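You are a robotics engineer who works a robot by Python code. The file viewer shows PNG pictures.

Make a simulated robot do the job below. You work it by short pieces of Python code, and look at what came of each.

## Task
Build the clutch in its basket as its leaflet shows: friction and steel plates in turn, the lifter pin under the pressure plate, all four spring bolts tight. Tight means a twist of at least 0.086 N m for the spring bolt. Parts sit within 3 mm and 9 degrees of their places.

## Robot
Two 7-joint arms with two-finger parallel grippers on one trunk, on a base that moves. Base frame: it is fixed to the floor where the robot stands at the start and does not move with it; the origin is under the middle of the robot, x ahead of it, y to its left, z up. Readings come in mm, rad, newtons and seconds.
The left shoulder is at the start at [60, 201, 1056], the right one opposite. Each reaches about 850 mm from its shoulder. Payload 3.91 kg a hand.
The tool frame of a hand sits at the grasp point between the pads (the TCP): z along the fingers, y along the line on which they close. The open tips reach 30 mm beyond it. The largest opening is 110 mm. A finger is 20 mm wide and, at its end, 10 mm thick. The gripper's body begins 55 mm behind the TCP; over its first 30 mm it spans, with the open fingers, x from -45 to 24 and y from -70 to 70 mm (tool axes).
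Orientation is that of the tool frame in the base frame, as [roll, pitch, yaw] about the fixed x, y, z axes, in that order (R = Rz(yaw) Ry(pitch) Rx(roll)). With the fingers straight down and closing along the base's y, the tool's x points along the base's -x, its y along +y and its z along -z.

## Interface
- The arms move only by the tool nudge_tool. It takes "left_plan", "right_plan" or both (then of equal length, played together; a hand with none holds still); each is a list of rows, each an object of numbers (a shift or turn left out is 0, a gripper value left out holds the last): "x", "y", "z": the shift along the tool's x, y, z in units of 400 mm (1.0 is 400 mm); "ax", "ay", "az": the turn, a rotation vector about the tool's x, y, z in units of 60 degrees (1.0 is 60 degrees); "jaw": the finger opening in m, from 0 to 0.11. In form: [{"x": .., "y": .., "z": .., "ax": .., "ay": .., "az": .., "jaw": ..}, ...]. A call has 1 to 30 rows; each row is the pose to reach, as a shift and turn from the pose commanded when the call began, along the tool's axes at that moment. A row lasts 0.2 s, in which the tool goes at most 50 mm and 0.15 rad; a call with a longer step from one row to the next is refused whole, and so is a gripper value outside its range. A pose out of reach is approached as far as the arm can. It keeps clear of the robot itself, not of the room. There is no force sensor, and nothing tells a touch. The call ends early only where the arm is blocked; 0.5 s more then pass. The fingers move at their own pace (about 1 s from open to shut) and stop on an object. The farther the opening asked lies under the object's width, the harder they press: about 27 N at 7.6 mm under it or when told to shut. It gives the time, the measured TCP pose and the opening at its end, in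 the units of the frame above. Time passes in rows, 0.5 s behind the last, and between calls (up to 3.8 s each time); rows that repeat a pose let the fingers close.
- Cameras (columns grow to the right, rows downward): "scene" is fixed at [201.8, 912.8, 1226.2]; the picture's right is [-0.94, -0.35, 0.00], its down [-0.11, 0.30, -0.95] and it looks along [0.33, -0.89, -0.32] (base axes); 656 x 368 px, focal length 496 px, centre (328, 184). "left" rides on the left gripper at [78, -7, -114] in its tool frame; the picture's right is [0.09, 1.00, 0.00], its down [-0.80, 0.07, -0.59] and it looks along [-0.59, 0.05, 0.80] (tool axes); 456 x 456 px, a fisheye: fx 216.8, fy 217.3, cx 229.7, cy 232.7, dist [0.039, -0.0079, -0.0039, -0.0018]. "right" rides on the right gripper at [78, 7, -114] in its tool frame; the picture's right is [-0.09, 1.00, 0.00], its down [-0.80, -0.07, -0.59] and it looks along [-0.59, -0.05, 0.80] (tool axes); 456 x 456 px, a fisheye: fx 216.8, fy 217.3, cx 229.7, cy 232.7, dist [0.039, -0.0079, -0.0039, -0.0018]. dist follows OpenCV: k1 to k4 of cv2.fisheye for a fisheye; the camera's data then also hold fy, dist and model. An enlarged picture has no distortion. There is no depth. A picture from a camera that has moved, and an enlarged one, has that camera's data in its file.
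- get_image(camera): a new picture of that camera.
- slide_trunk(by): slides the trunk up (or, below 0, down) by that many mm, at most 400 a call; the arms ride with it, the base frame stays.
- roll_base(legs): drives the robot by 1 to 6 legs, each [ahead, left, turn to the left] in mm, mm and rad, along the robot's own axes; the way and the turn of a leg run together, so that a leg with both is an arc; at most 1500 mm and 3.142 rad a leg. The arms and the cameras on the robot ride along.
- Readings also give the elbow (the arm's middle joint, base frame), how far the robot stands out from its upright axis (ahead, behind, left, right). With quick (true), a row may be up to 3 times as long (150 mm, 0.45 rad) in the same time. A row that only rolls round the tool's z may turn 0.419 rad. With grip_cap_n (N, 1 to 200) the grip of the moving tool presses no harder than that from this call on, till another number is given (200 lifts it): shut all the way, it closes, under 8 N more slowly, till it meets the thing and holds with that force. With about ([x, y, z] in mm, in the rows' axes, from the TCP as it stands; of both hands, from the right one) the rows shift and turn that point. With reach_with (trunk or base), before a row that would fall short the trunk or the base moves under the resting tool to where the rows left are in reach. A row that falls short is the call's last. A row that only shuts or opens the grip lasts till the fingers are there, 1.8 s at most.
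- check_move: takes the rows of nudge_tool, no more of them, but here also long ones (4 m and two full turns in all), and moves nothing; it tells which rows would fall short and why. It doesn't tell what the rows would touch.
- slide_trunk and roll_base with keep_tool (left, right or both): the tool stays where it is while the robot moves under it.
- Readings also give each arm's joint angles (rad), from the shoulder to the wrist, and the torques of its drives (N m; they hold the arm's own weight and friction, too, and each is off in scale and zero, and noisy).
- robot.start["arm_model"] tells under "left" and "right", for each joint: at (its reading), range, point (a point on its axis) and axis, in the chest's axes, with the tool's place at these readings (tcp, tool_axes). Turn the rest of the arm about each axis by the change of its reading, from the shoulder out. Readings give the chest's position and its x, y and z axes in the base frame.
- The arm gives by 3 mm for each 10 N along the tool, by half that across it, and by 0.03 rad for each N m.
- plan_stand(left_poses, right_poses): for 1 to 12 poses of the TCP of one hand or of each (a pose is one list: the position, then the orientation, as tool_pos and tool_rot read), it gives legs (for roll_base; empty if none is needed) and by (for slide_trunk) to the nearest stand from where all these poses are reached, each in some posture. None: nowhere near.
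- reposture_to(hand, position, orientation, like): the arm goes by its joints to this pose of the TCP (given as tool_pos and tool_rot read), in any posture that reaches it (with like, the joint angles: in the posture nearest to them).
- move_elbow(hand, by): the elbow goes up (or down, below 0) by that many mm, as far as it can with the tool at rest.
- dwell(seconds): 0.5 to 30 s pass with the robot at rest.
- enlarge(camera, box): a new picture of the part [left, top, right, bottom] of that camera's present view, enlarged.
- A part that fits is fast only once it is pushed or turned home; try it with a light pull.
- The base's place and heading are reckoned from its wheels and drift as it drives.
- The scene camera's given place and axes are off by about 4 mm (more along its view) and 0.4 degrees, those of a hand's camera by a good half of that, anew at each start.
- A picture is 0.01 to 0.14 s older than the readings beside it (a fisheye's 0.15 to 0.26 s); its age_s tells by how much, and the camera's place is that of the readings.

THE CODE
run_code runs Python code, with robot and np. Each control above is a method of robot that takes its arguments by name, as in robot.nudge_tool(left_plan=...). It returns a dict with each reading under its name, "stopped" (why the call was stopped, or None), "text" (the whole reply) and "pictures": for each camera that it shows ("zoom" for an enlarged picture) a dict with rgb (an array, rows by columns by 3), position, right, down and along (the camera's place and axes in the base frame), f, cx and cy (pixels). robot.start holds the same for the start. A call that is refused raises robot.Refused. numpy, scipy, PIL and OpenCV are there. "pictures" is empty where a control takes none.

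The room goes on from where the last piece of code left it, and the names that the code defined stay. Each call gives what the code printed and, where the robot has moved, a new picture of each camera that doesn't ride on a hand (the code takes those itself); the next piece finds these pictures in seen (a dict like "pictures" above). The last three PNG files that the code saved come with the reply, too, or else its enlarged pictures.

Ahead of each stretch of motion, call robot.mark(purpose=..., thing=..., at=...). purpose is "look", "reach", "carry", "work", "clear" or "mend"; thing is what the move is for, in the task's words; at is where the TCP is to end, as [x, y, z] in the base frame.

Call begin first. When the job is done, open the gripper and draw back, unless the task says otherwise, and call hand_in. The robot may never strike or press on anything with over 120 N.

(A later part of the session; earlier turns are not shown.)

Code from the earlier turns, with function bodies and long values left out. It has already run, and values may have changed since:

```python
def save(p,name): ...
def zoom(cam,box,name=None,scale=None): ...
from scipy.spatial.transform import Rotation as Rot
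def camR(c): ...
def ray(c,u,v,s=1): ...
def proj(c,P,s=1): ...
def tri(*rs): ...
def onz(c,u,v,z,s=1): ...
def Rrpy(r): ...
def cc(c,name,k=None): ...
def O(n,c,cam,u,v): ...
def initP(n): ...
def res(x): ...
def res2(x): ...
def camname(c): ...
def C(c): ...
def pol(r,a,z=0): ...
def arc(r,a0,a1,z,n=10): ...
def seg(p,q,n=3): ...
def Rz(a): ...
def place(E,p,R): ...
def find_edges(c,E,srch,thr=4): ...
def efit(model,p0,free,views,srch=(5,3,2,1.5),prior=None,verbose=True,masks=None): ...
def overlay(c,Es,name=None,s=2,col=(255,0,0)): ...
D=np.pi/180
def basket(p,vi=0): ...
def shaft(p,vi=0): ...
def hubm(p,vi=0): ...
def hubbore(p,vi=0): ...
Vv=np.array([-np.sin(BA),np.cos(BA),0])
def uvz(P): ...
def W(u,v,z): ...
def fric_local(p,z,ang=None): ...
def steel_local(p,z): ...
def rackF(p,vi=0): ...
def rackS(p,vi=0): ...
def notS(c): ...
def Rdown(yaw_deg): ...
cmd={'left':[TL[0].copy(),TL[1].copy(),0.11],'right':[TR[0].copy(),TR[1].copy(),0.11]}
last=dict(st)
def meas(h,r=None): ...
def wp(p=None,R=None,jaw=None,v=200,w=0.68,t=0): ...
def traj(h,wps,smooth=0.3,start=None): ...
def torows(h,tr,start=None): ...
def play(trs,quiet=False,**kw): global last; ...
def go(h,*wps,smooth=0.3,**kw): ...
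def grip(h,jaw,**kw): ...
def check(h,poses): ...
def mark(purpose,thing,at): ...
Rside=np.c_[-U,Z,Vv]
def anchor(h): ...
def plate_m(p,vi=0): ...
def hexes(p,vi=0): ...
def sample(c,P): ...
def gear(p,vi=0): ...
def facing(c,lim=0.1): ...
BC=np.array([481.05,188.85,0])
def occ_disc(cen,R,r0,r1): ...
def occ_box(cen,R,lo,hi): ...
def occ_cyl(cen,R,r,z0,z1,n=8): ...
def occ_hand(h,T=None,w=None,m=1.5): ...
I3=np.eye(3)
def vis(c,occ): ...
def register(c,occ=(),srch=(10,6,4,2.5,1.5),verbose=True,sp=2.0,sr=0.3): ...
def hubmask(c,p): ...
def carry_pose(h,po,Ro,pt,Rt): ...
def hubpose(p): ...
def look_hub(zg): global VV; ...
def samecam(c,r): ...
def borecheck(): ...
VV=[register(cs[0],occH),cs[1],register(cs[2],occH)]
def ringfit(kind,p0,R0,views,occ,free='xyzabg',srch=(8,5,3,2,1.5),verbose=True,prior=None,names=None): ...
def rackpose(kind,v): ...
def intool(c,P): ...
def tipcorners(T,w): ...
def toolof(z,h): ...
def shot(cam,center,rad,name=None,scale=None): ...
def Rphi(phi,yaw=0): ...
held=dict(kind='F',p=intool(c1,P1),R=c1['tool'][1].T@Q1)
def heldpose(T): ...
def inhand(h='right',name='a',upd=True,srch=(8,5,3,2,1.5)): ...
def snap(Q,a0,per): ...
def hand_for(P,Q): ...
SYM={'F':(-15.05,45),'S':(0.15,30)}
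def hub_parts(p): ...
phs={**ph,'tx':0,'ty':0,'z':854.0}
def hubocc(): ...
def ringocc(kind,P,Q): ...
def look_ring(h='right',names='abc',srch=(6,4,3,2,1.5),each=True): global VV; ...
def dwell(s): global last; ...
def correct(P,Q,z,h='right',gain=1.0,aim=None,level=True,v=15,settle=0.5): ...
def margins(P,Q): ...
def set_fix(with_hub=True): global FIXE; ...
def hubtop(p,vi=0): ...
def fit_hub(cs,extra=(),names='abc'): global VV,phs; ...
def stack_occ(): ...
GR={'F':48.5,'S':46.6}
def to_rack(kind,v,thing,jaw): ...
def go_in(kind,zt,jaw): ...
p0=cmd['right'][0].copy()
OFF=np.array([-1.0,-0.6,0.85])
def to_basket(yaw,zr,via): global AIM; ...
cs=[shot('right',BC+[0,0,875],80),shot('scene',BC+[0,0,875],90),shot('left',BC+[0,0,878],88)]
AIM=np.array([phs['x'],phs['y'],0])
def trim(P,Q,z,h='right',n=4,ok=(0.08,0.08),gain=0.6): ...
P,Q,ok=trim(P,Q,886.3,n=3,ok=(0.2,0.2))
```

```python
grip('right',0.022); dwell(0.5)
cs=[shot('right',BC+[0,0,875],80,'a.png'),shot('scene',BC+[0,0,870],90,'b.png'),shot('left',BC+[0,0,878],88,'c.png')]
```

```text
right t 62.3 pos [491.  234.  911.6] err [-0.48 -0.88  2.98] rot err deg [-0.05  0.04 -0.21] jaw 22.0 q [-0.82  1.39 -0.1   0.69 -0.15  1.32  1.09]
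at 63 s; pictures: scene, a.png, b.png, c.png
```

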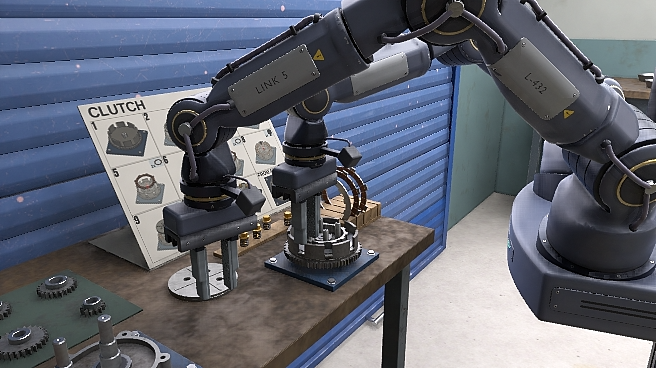

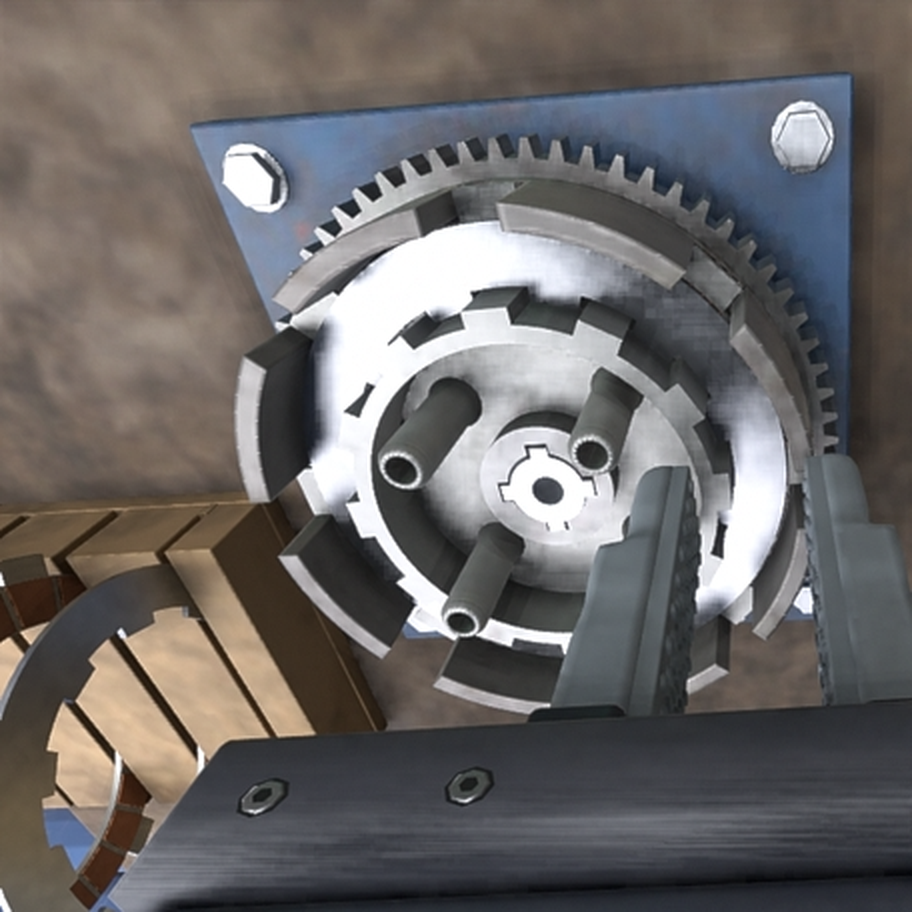

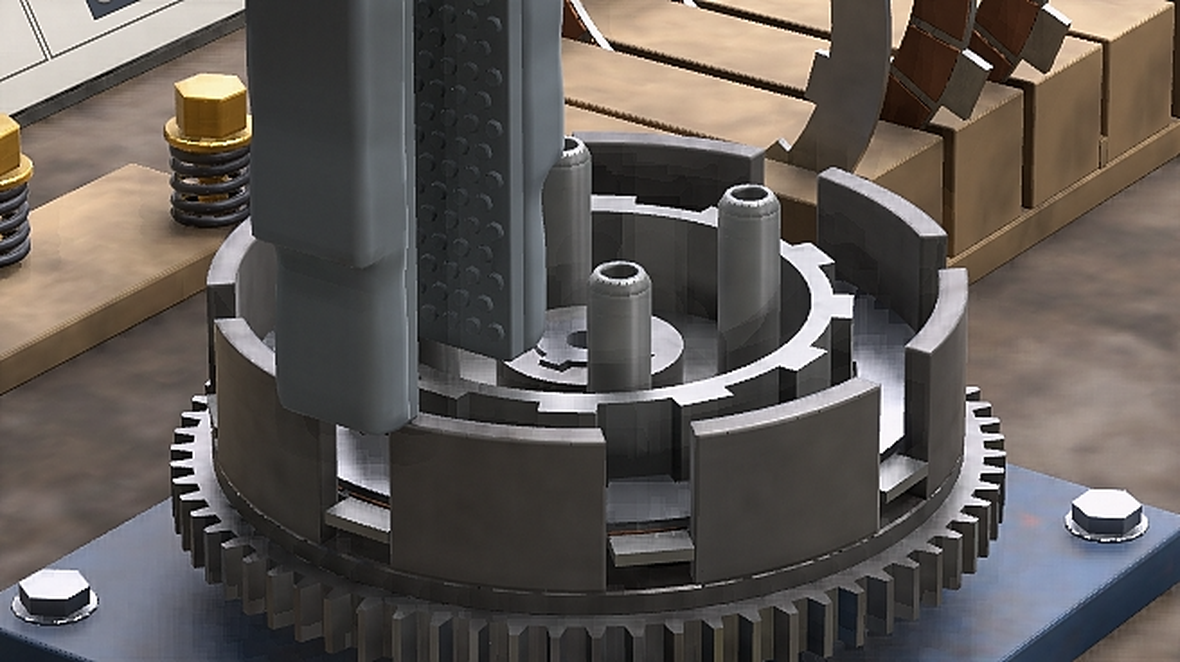

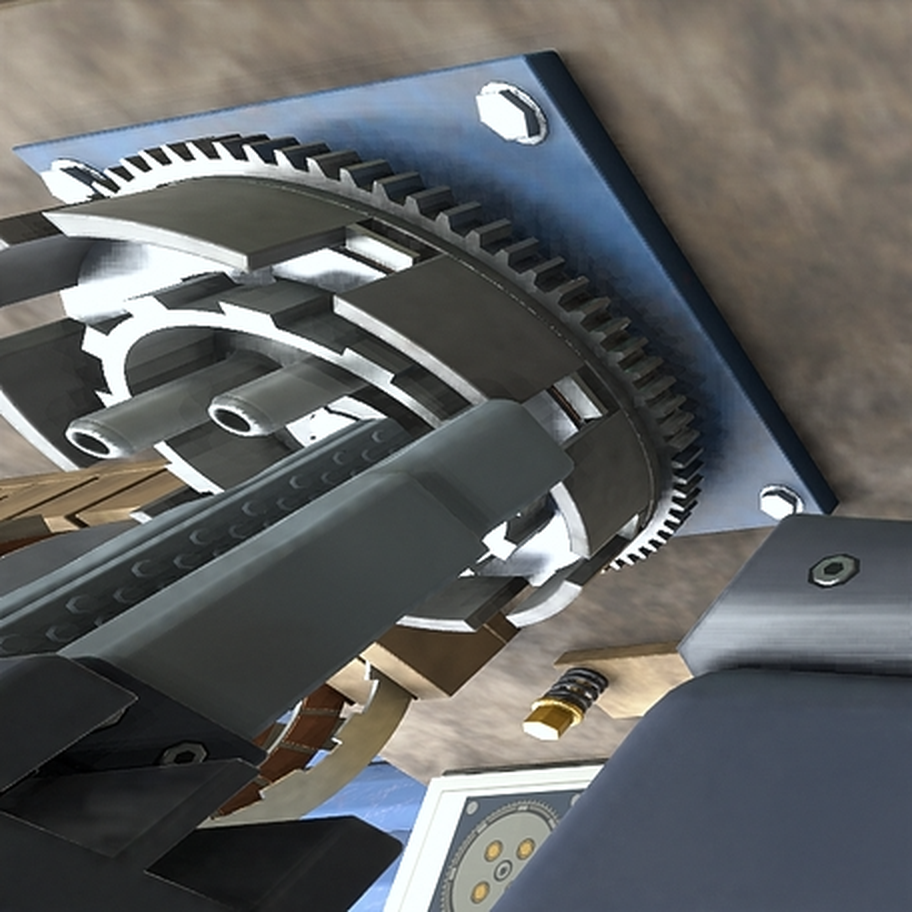

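```python
p=fit_hub(cs)
oh=occ_hand('left')+occ_hand('right')+hubocc()
Ps,Qs=ringfit('S',BC+[0,0,862.5],Rz((phs['a']+15)*D),VV,oh+stack_occ(),srch=(4,3,2,1.5)); print(Ps-BC,Qs[:,2])
c1,c2=to_rack('F',-168,('steel plate','friction plate'),0.026)
```

```text
{'x': 480.93, 'y': 188.46, 'z': 854.0, 'a': -13.44, 'tx': 0.16, 'ty': 0.01} n 381 med 0.3
hub offset [-0.12 -0.39]
{'x': -0.27, 'y': -0.55, 'z': -0.72, 'a': 0.27, 'b': 0.09, 'g': 0.24} n 159 med 0.21
[ -0.27  -0.55 861.78] [ 0. -0.  1.]
right t 67.6 pos [492.4 -30.3 936. ] err [-1.56 -0.35  2.34] rot err deg [-0.05  0.07  0.07] jaw 26.1 q [ 0.86  1.29  0.94  1.83  0.7   0.52 -0.89]
{'x': 0.37, 'y': 1.27, 'z': 0.41, 'g': -0.03} n 135 med 0.24
{'x': -0.0, 'y': -0.02, 'z': -0.02, 'a': -0.13, 'b': 0.11, 'g': 0.06} n 134 med 0.23
[  69.13 -166.7   885.55] in tool [ -2.26 -48.46  41.33] [-0.  0.  1.] tool [  66.89 -207.79  934.21] cmd [  69.1  -208.    933.66]
at 68 s; pictures: scene, c.png, a.png, b.png
```

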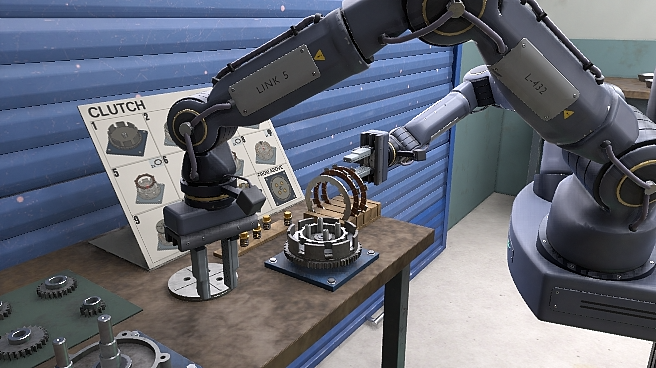

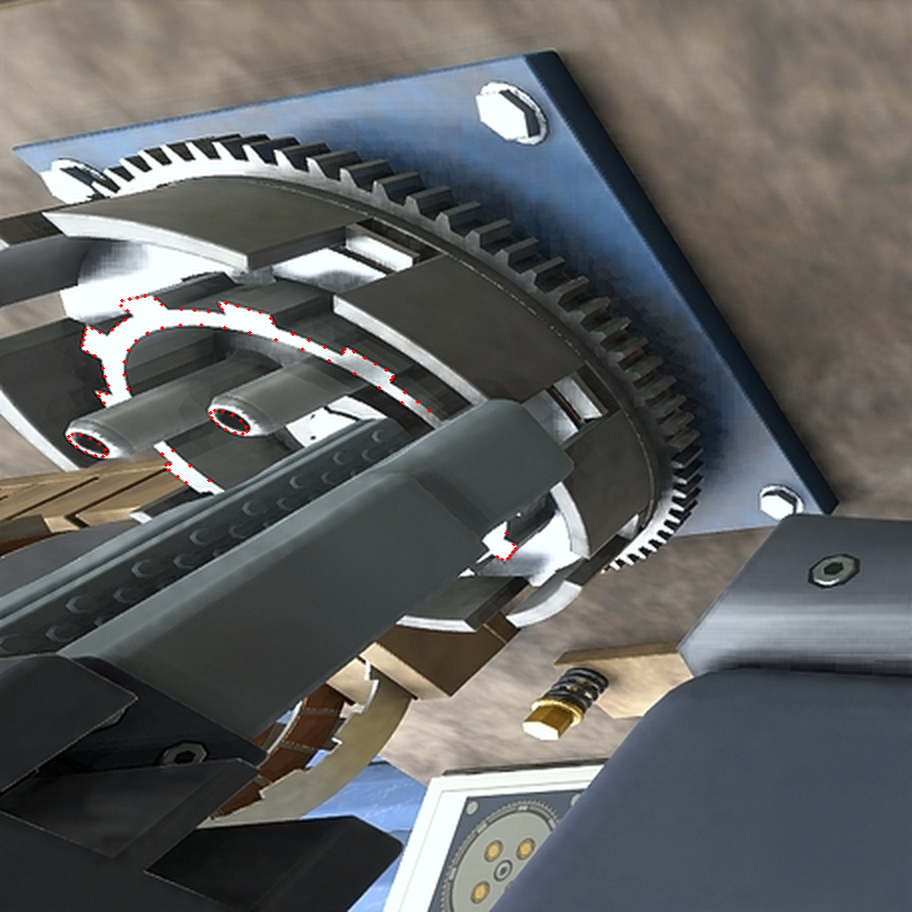

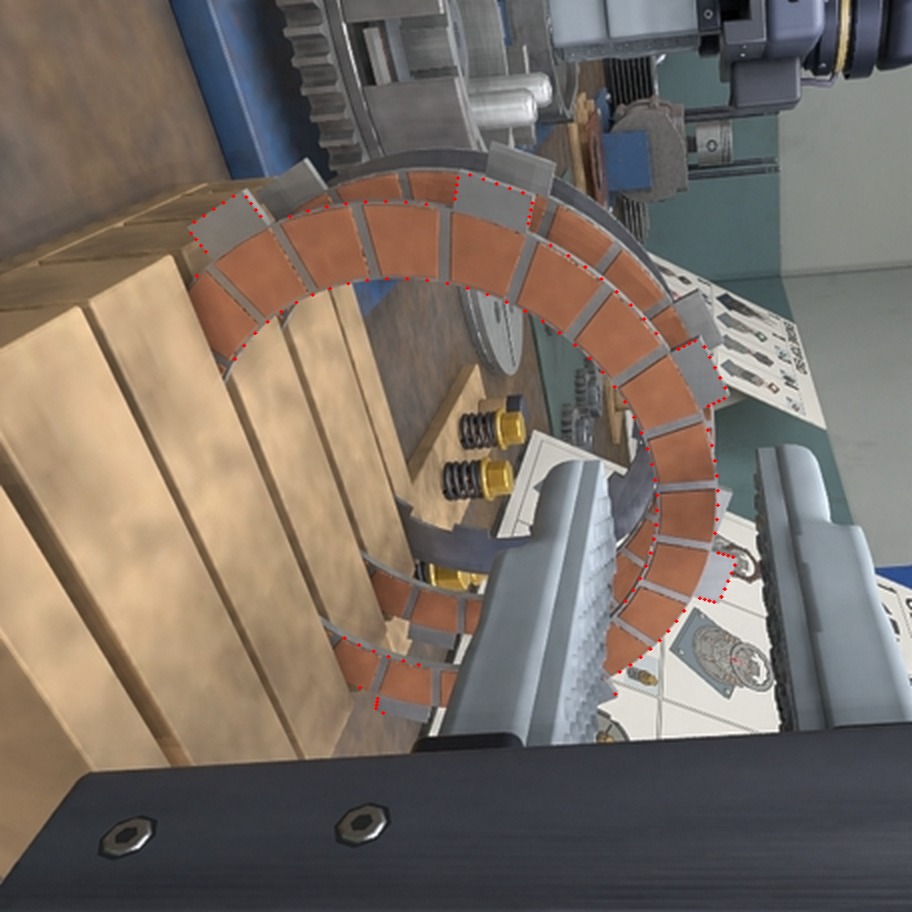

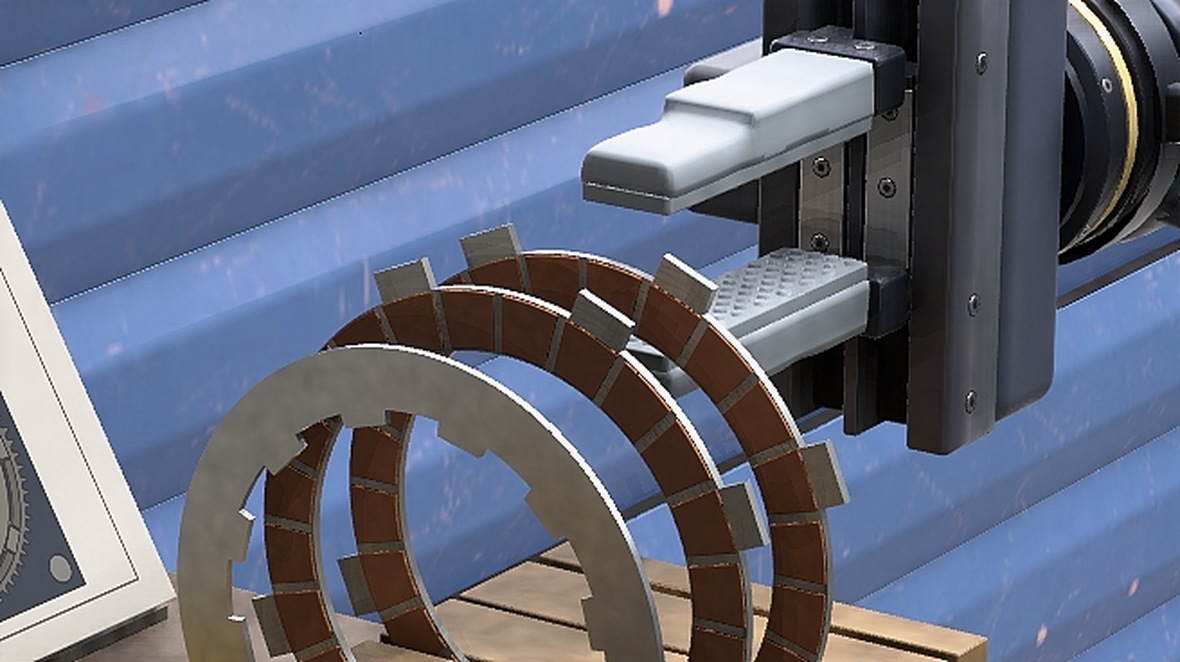

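```python
def go_in(kind,zt,jaw,sy=-1):
    d=held['p']-np.array([-0.4,sy*GR[kind]+(-0.4 if sy<0 else 0),zt]); print(d)
    go('right',wp(cmd['right'][0]+cmd['right'][1]@d,v=45,jaw=jaw))
    held['p']=held['p']-d
    grip('right',0.0)
    c=inhand(srch=(6,4,3,2,1.5)); shot('scene',c['tool'][0]+c['tool'][1]@[0,0,26],60,'b.png'); shot('right',c['tool'][0]+c['tool'][1]@[0,0,26],22,'c.png')
go_in('F',26.4,0.021)
```

```text
[-1.86  0.44 14.93]
right t 69.6 pos [499.4 -16.1 934.1] err [-0.22 -0.09  0.  ] rot err deg [ 0.03 -0.07  0.01] jaw 21.7 q [ 0.82  1.32  0.95  1.81  0.71  0.5  -0.89]
right t 70.2 pos [499.4 -16.3 934.5] err [-0.22 -0.29  0.4 ] rot err deg [ 0.03 -0.07  0.01] jaw 10.6 q [ 0.82  1.32  0.95  1.81  0.71  0.5  -0.89]
{'x': -2.01, 'y': -0.37, 'z': 0.7, 'a': -0.49, 'b': 0.16, 'g': 0.08} n 97 med 0.3
in tool [  1.45 -48.19  25.53] normal [ 0.   -0.01  1.  ] change deg [0.51 0.08 0.03] grip pt z 25.85577304935729
at 70 s; pictures: scene, a.png, b.png, c.png
```

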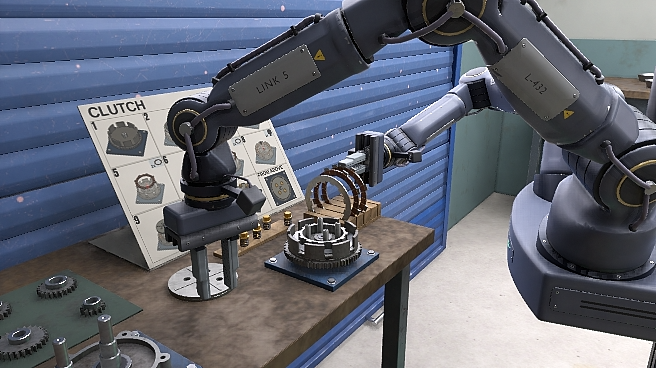

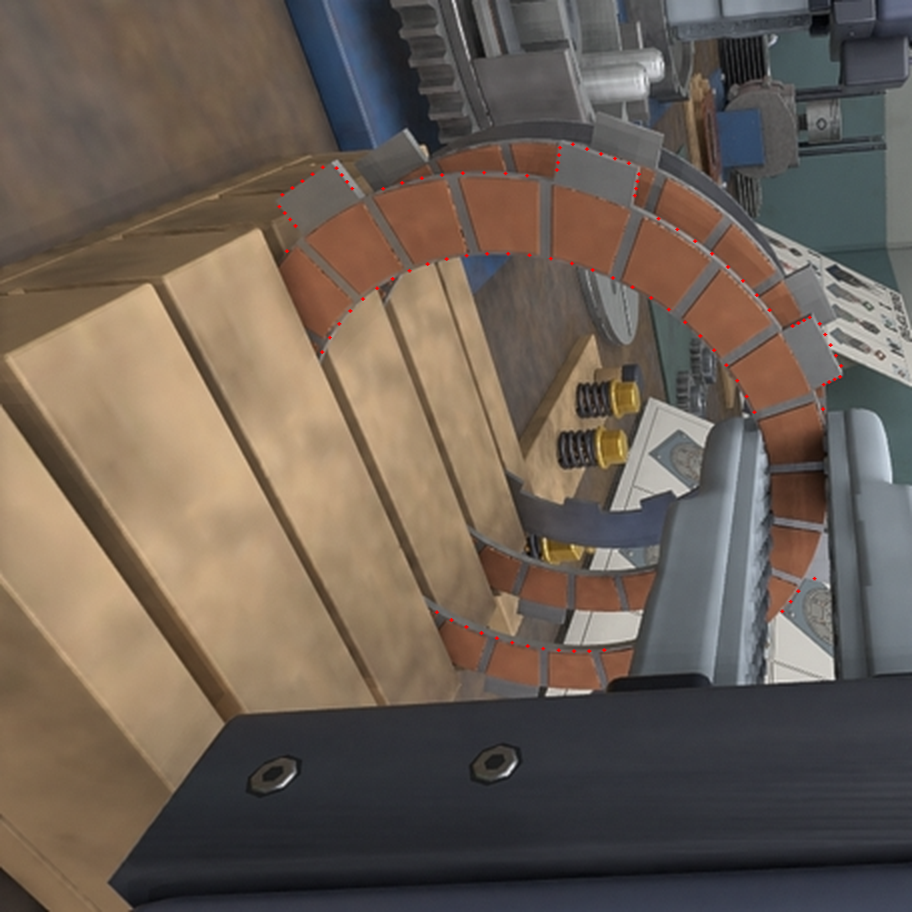

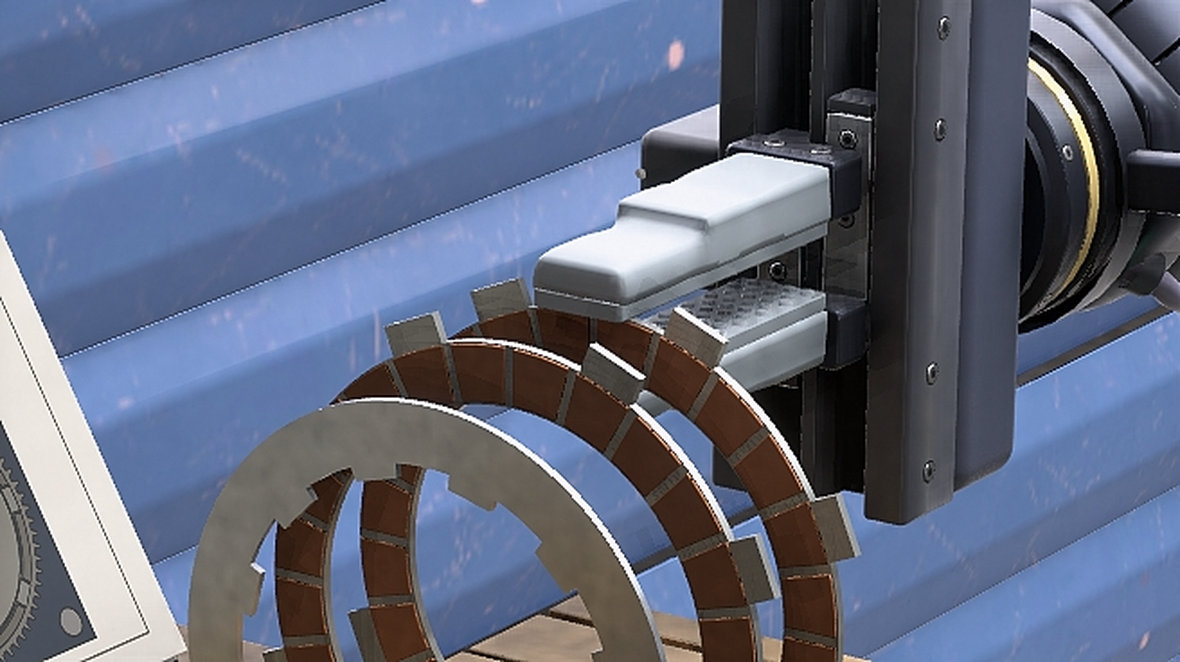

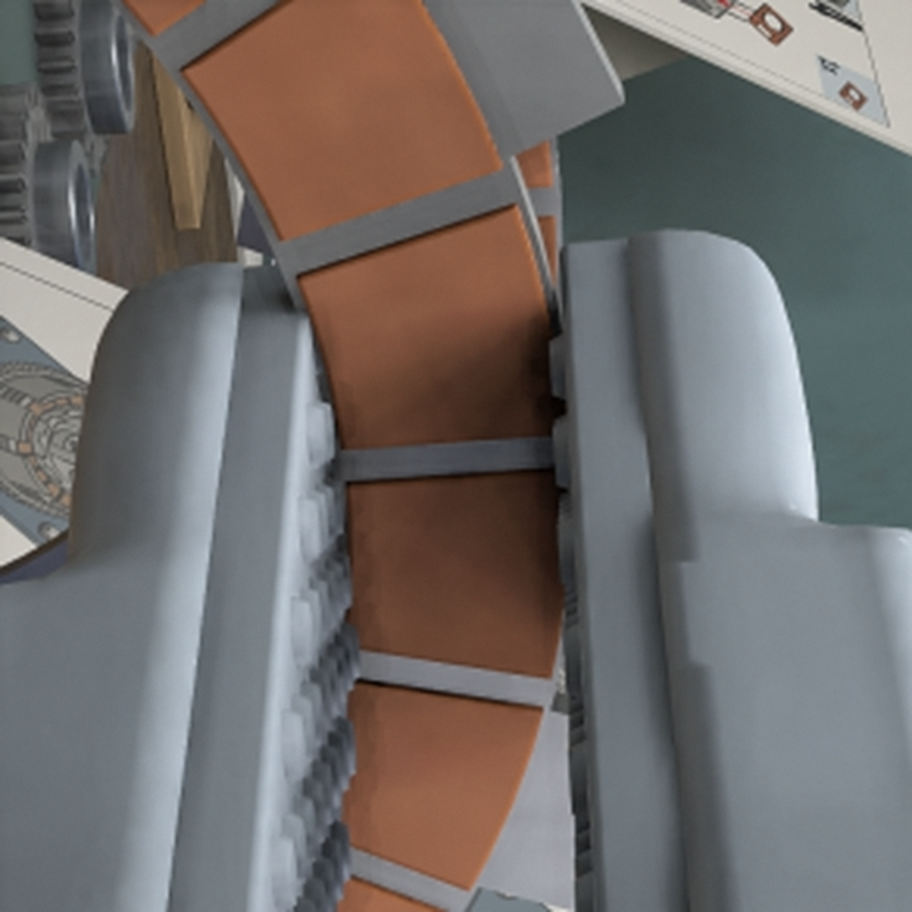

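```python
held['p'][1:]=[-48.6,25.8]; held['R']=Rot.from_rotvec([-0.008,0,0]).as_matrix()@held['R']; print(held['R'][:,2])
mark('carry','friction plate',W(-19,45,910))
p0=cmd['right'][0].copy()
OFF=np.array([-0.6,-0.7,1.1])
to_basket(7.5,886.8,[wp(p0+[0,0,36],v=80),wp(W(60,-186,1018),Rphi(50),v=150),wp(W(35,-100,1018),Rphi(80,10),v=180)])
inhand()
cs=[shot('right',BC+[0,0,875],80),shot('scene',BC+[0,0,875],90),shot('left',BC+[0,0,878],88)]
P,Q=look_ring(); print(margins(P,Q))
```

```text
[0. 0. 1.]
right t 75.5 pos [476.8 236.4 912.4] err [ 0.21 -1.39  0.96] rot err deg [ 0.05 -0.15  0.17] jaw 10.5 q [-0.83  1.36 -0.06  0.76 -0.19  1.29  0.75]
{'x': 0.3, 'y': -0.09, 'z': -1.29, 'a': 0.65, 'b': 0.06, 'g': 0.23} n 166 med 0.21
in tool [  1.16 -48.72  27.09] normal [-0.    0.01  1.  ] change deg [-0.65 -0.03 -0.23] grip pt z 26.481229393279982
{'x': 0.01, 'y': 0.04, 'g': 0.04} n 166 med 0.26
{'x': -0.17, 'y': -0.16, 'g': -0.14} n 200 med 0.34
{'x': 0.06, 'y': 0.12, 'g': 0.05} n 127 med 0.31
ring [  0.86  -0.94 885.94] yaw err 0.47 tilt deg [-0.14 -0.66] | in tool [  1.19 -48.76  27.01] tool [476.35 236.48 912.75] tips z 882.7 cmd [476.59 237.79 911.44] read [475.65 237.87 913.12]
(np.float64(-1.1079492185696647), np.float64(-0.4760076962769627))
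at 76 s; pictures: scene, a.png, b.png, c.png
```

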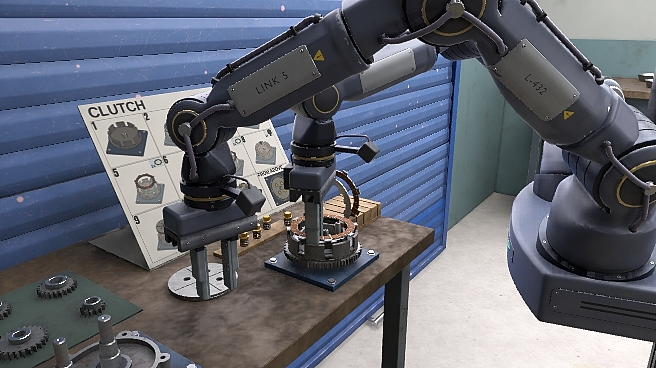

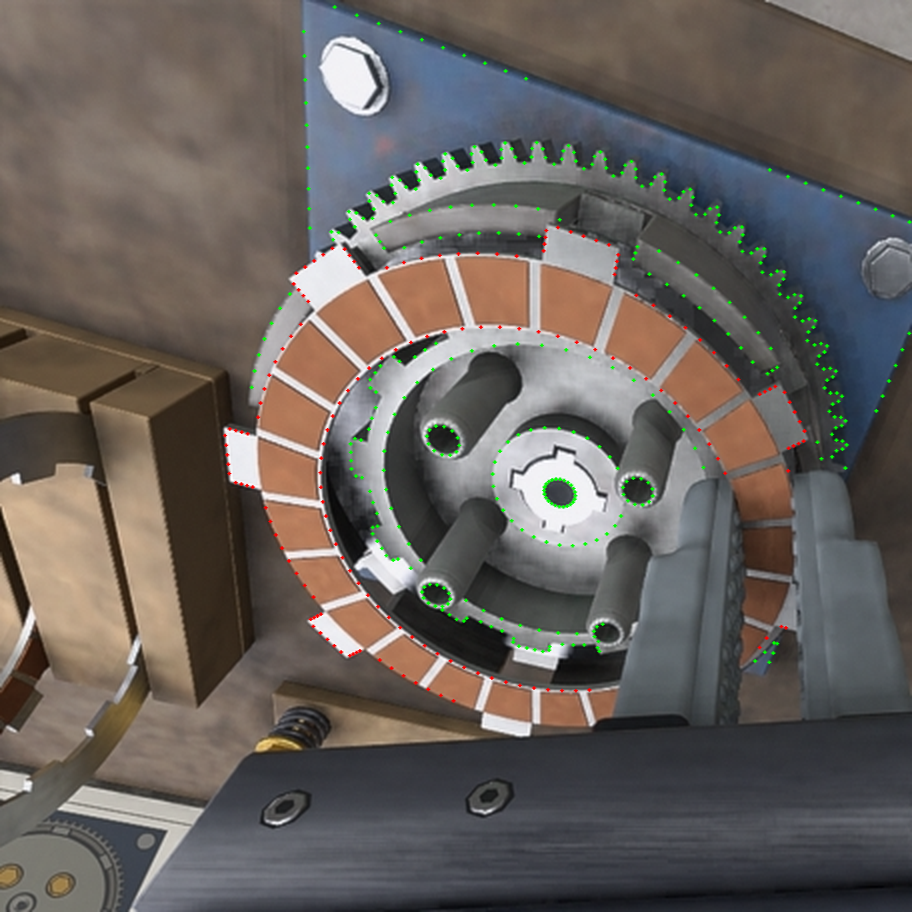

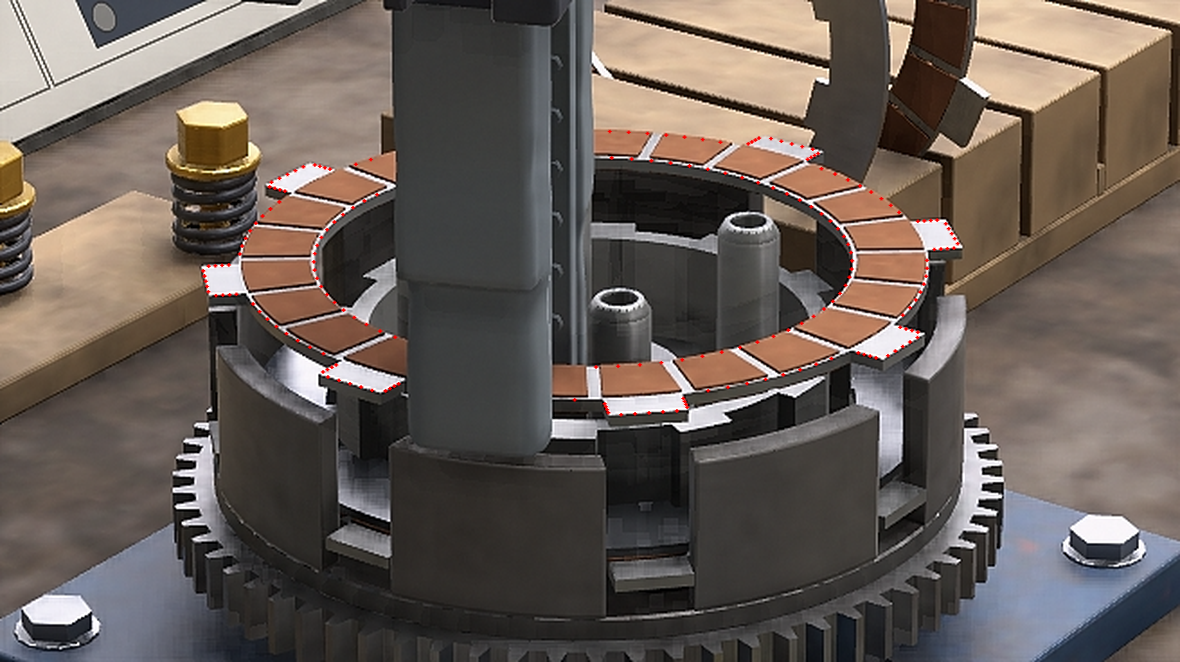

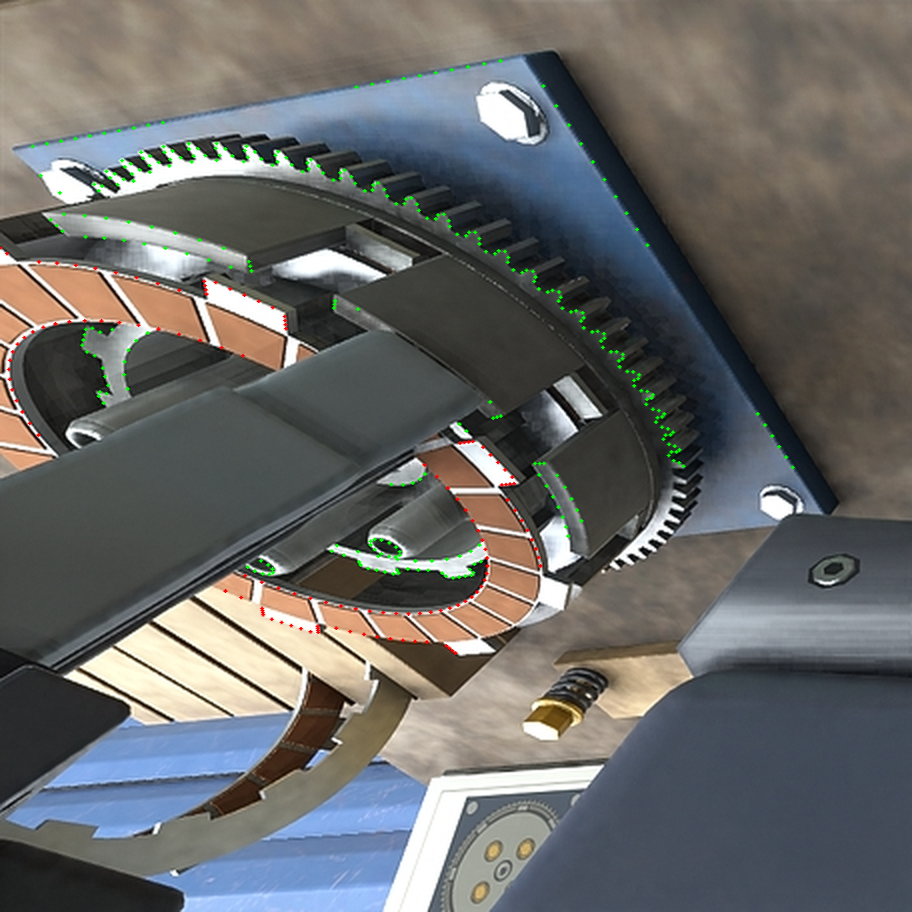

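```python
print(AIM-BC)
P,Q,ok=trim(P,Q,883.8,n=4,ok=(0.05,0.12)); print(ok)
```

```text
[-0.05 -0.15  0.  ]
margins [-1.11 -0.48]
  move [-0.55  0.47 -2.14] 0.47
ring [ -0.18   0.22 883.93] yaw err -0.04 tilt deg [-0.1  -0.65] | in tool [  1.18 -48.72  26.98] tool [475.71 237.62 910.75] tips z 880.7 cmd [476.34 238.29 909.3 ] read [476.35 238.03 911.07]
margins [0.29 0.04]
  move [ 0.08 -0.22  0.  ] -0.04
ring [ -0.13   0.21 883.93] yaw err -0.03 tilt deg [-0.1  -0.66] | in tool [  1.18 -48.75  27.01] tool [475.76 237.64 910.77] tips z 880.8 cmd [476.41 238.07 909.3 ] read [476.45 238.03 911.07]
margins [0.33 0.06]
  move [ 0.05 -0.22  0.  ] -0.03
ring [ -0.14   0.21 883.94] yaw err -0.02 tilt deg [-0.11 -0.67] | in tool [  1.17 -48.74  27.02] tool [475.74 237.64 910.79] tips z 880.8 cmd [476.46 237.85 909.3 ] read [476.45 238.03 911.07]
margins [0.33 0.05]
  move [ 0.05 -0.22  0.  ] -0.02
ring [ -0.38   0.   883.73] yaw err -0.06 tilt deg [-0.1  -0.78] | in tool [  1.18 -48.72  26.98] tool [475.52 237.35 910.64] tips z 880.6 cmd [476.52 237.63 909.3 ] read [476.19 237.81 910.9 ]
margins [0.17 0.18]
True
at 80 s; pictures: scene, a.png, b.png, c.png
```

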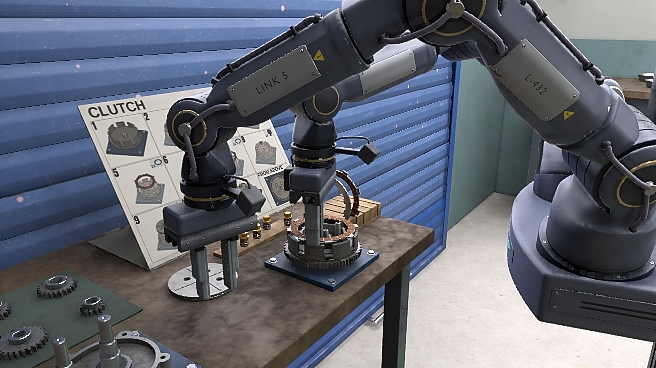

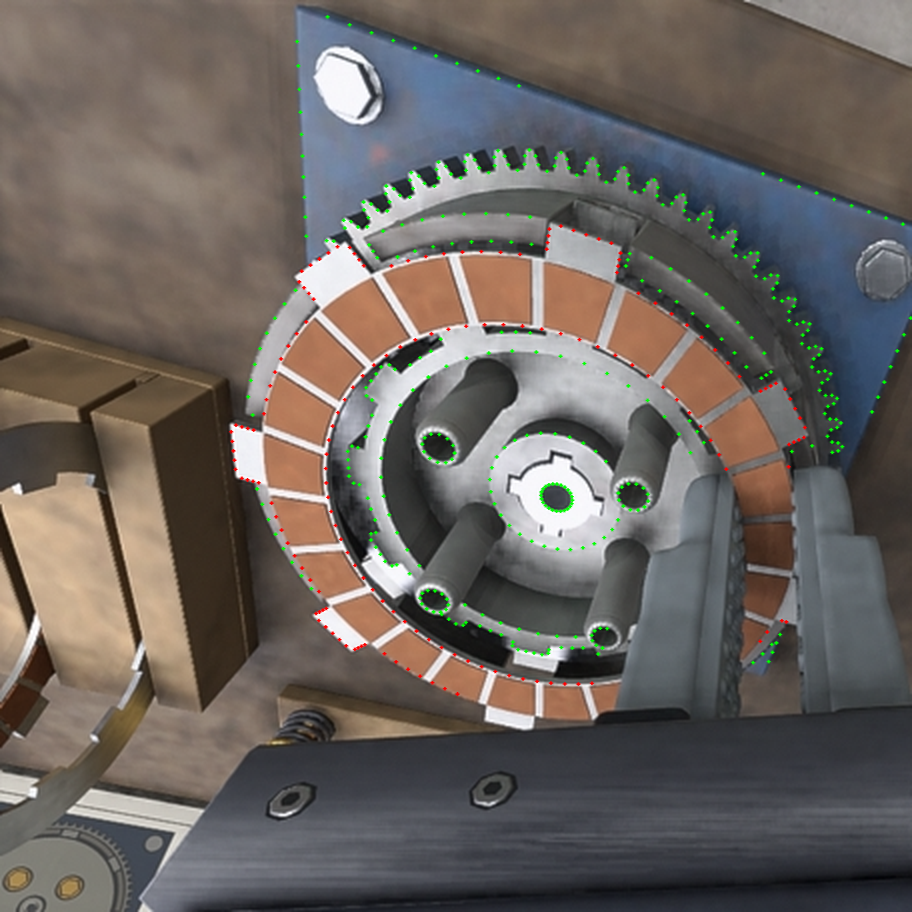

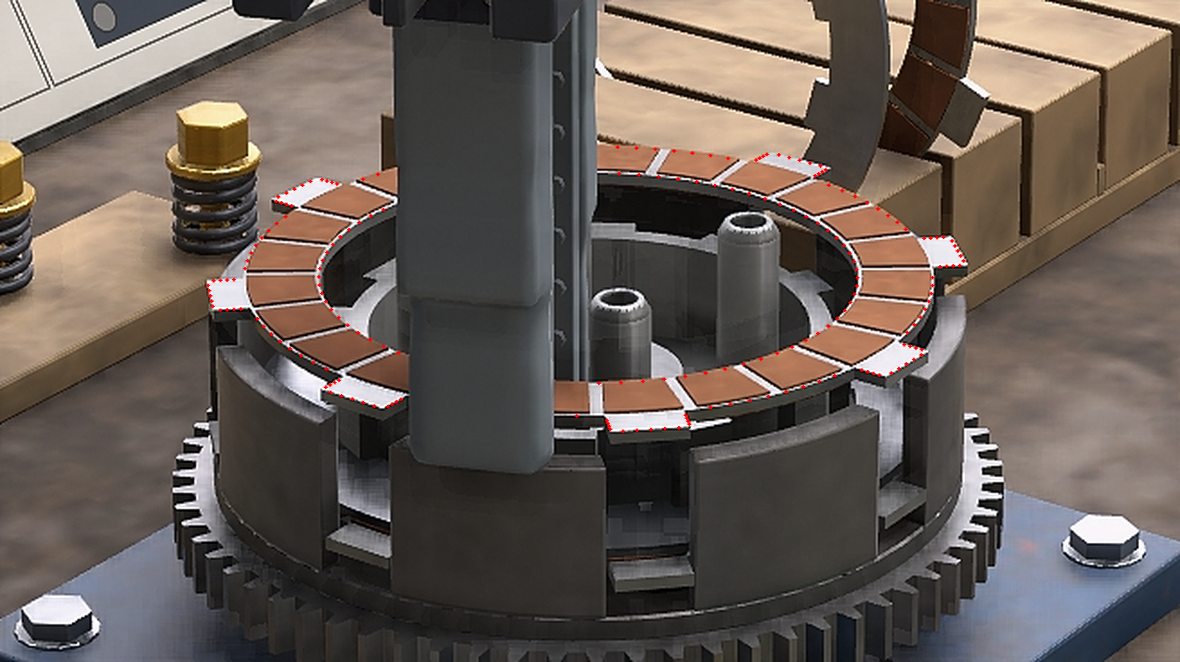

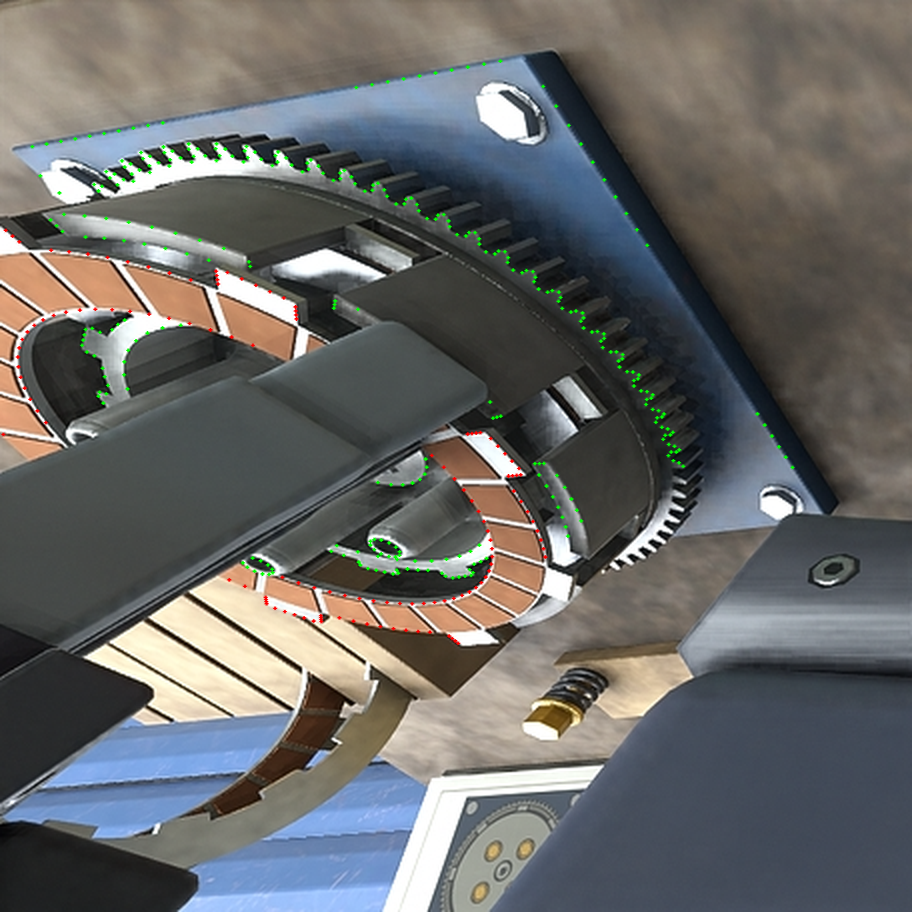

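```python
grip('right',0.0168); dwell(0.5)
cs=[shot('right',BC+[0,0,875],80,'a.png'),shot('scene',BC+[0,0,870],90,'b.png'),shot('left',BC+[0,0,878],88,'c.png')]
p=fit_hub(cs,names='')
oh=occ_hand('left')+occ_hand('right')+hubocc()
Ps,Qs=ringfit('F',BC+[0,0,864.6],Rz(-15*D),VV,oh+stack_occ(),srch=(4,3,2,1.5)); print(Ps-BC,Qs[:,2])
```

```text
right t 81.0 pos [474.9 236.2 912. ] err [-1.62 -1.43  2.7 ] rot err deg [-0.02 -0.04 -0.13] jaw 16.4 q [-0.83  1.36 -0.06  0.75 -0.19  1.29  0.76]
{'x': 480.8, 'y': 188.61, 'z': 854.09, 'a': -13.4, 'tx': 0.2, 'ty': -0.06} n 419 med 0.32
hub offset [-0.25 -0.24]
{'x': -0.16, 'y': -0.33, 'z': -0.11, 'a': -0.04, 'b': 0.03, 'g': -0.1} n 227 med 0.21
[ -0.16  -0.33 864.49] [0. 0. 1.]
at 82 s; pictures: scene, a.png, b.png, c.png
```

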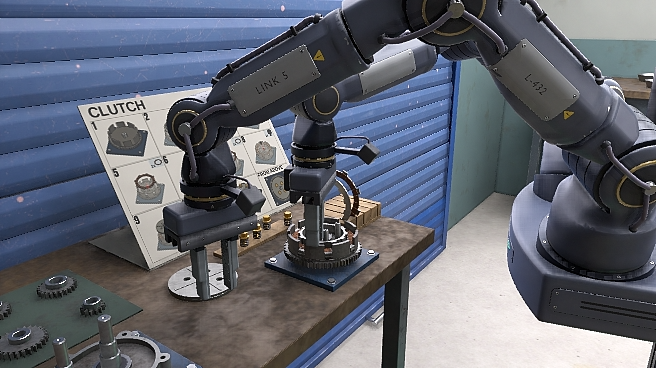

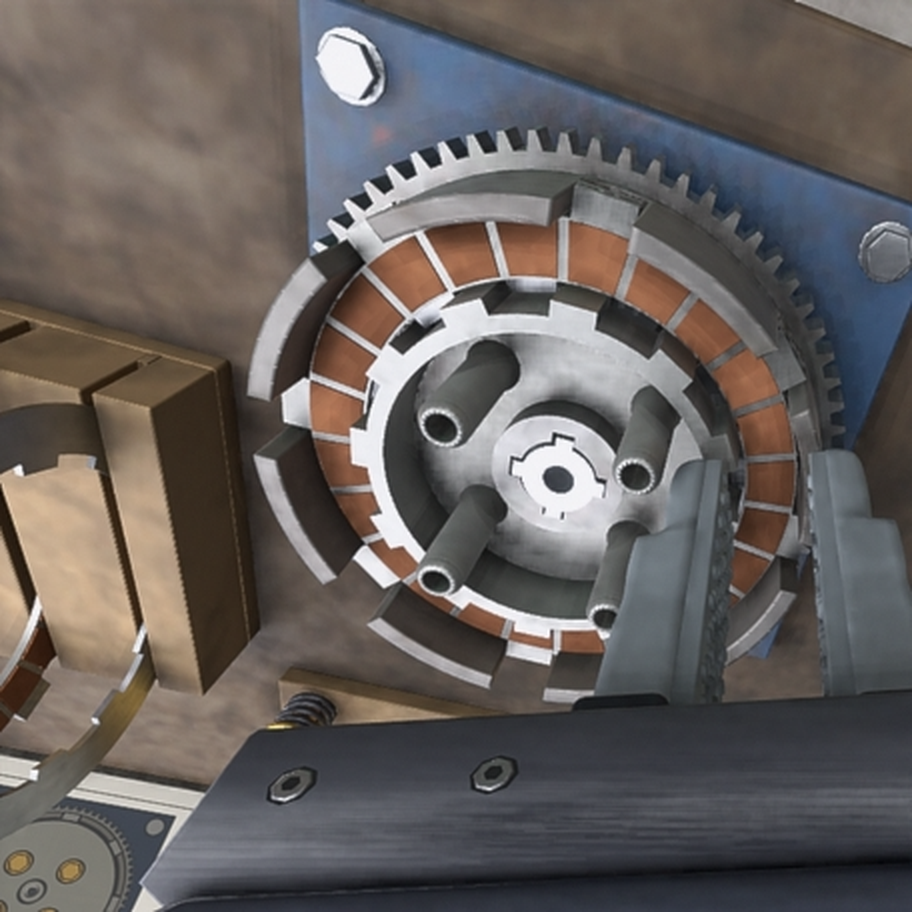

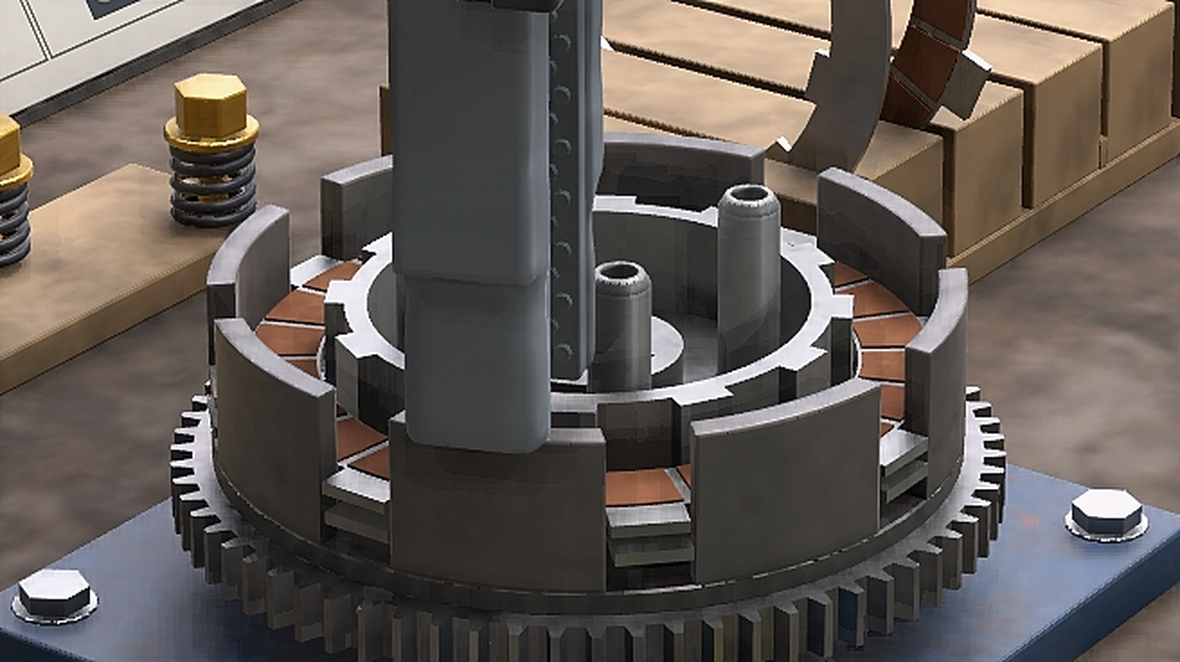

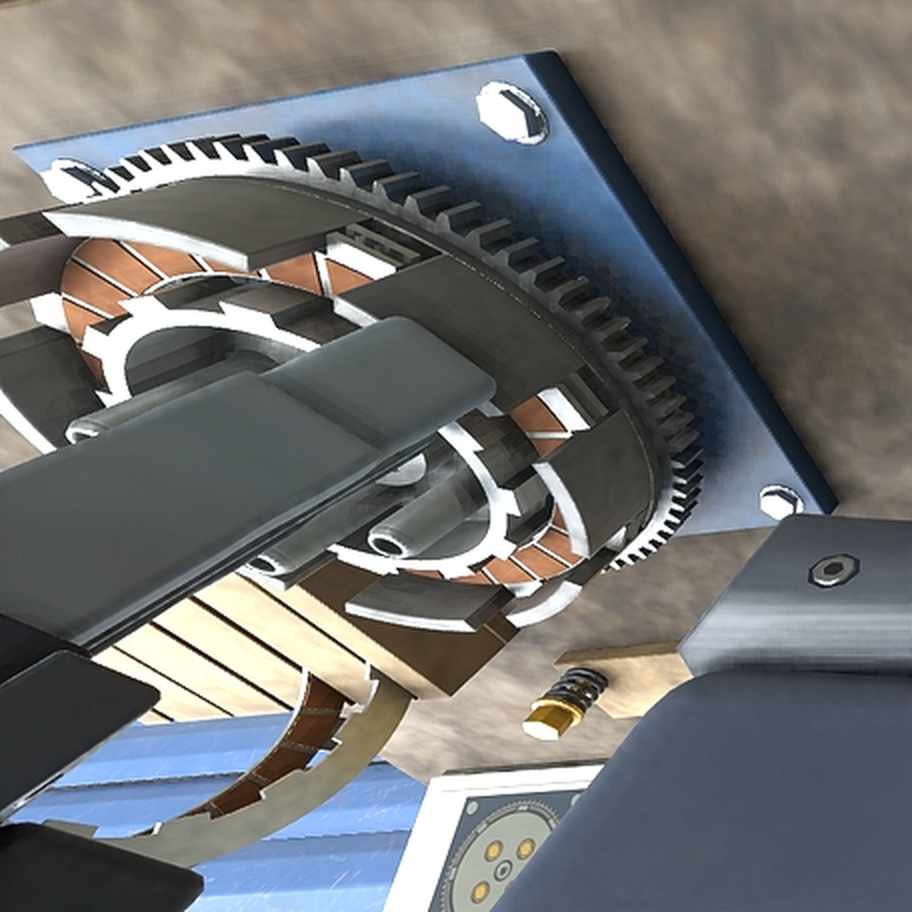

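```python
HZ=1036.3; gR=W(69.3,-138,HZ-46.6)
p0=cmd['right'][0].copy(); l0=cmd['left'][0].copy()
trR=traj('right',[wp(p0+[0,0,18],v=70),wp(p0+[0,0,50],v=150),wp(W(10,-50,1010),Rphi(82,12),v=200),wp(W(50,-190,1020),Rphi(45,0),0.028,v=200),wp(W(69,-250,1000),Rphi(8),v=200),wp(gR-104*Vv,Rside,v=120)])
trL=traj('left',[wp(t=0.8),wp(l0+[0,0,70]-10*Vv,v=110),wp(W(40,100,1015),Rdown(-20),0.02,v=140),wp(W(69.3,-100,1015),Rdown(-15),0.016,v=150),wp(W(69.3,-112,1000),v=80),wp(W(69.3,-112,976),v=70)])
n=max(len(trR),len(trL)); a=trR+[trR[-1]]*(n-len(trR)); b=trL+[trL[-1]]*(n-len(trL))
print(n,[round(float((y[0]-x[0])@Vv)) for x,y in zip(a,b)])
check('left',[(W(69.3,-112,1000),Rdown(-15)),(W(69.3,-112,955),Rdown(-15)),(W(69.3,-112,1110),Rdown(-15)),(W(69.3,-112,1150),Rdown(-15))])
```

```text
24 [184, 184, 188, 210, 243, 273, 298, 320, 331, 334, 335, 328, 315, 300, 284, 265, 236, 204, 176, 150, 135, 130, 130, 130]
left hand would fall short: row 1, 2, 3, 4 (row 1: the arm would meet the other arm; short by 239.0 mm and 0.157 rad; another posture of the arm reaches the last pose; with reach_with the robot looks for a place from which the rows are in reach)
at 82 s; pictures: scene
```

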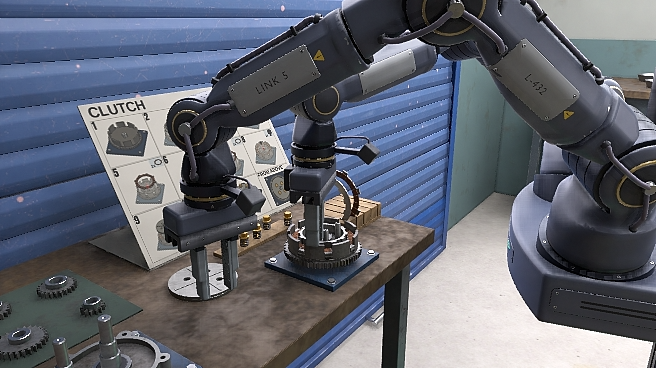

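```python
mark('reach','steel plate',W(69.3,-112,955))
play({'right':trR,'left':trL}); dwell(0.5)
c1=shot('left',W(69.3,-112,915),60,'a.png')
c2=shot('scene',W(69.3,-112,935),70,'b.png')
c3=shot('right',W(69.3,-112,930),80,'c.png')
print(uvz(c1['tool'][0]),uvz(c3['tool'][0]))
print(proj(c2,tipcorners(c1['tool'],last['left_grip_width']),1.8),proj(c3,tipcorners(c1['tool'],last['left_grip_width']),2))
```

```text
right t 87.3 pos [482.5 -64.5 990.7] err [-2.85 -1.66  1.  ] rot err deg [-0.07  0.02 -0.05] jaw 27.5 q [ 0.87  1.04  0.9   1.9   0.89  0.65 -0.89]
left t 87.3 pos [519.   64.3 976.7] err [-0.    1.57  0.7 ] rot err deg [-0.04 -0.29 -0.27] jaw 16.3 q [-0.28  0.75  0.13  1.42 -0.46  1.15  0.34]
[  69.23 -109.39  978.57] [  67.77 -243.27  990.32]
[[590.66 287.21]
 [647.73 264.35]
 [504.82 268.48]
 [562.46 246.13]] [[609.04 458.78]
 [596.07 485.4 ]
 [625.65 549.39]
 [614.22 579.96]]
at 88 s; pictures: scene, a.png, b.png, c.png
```

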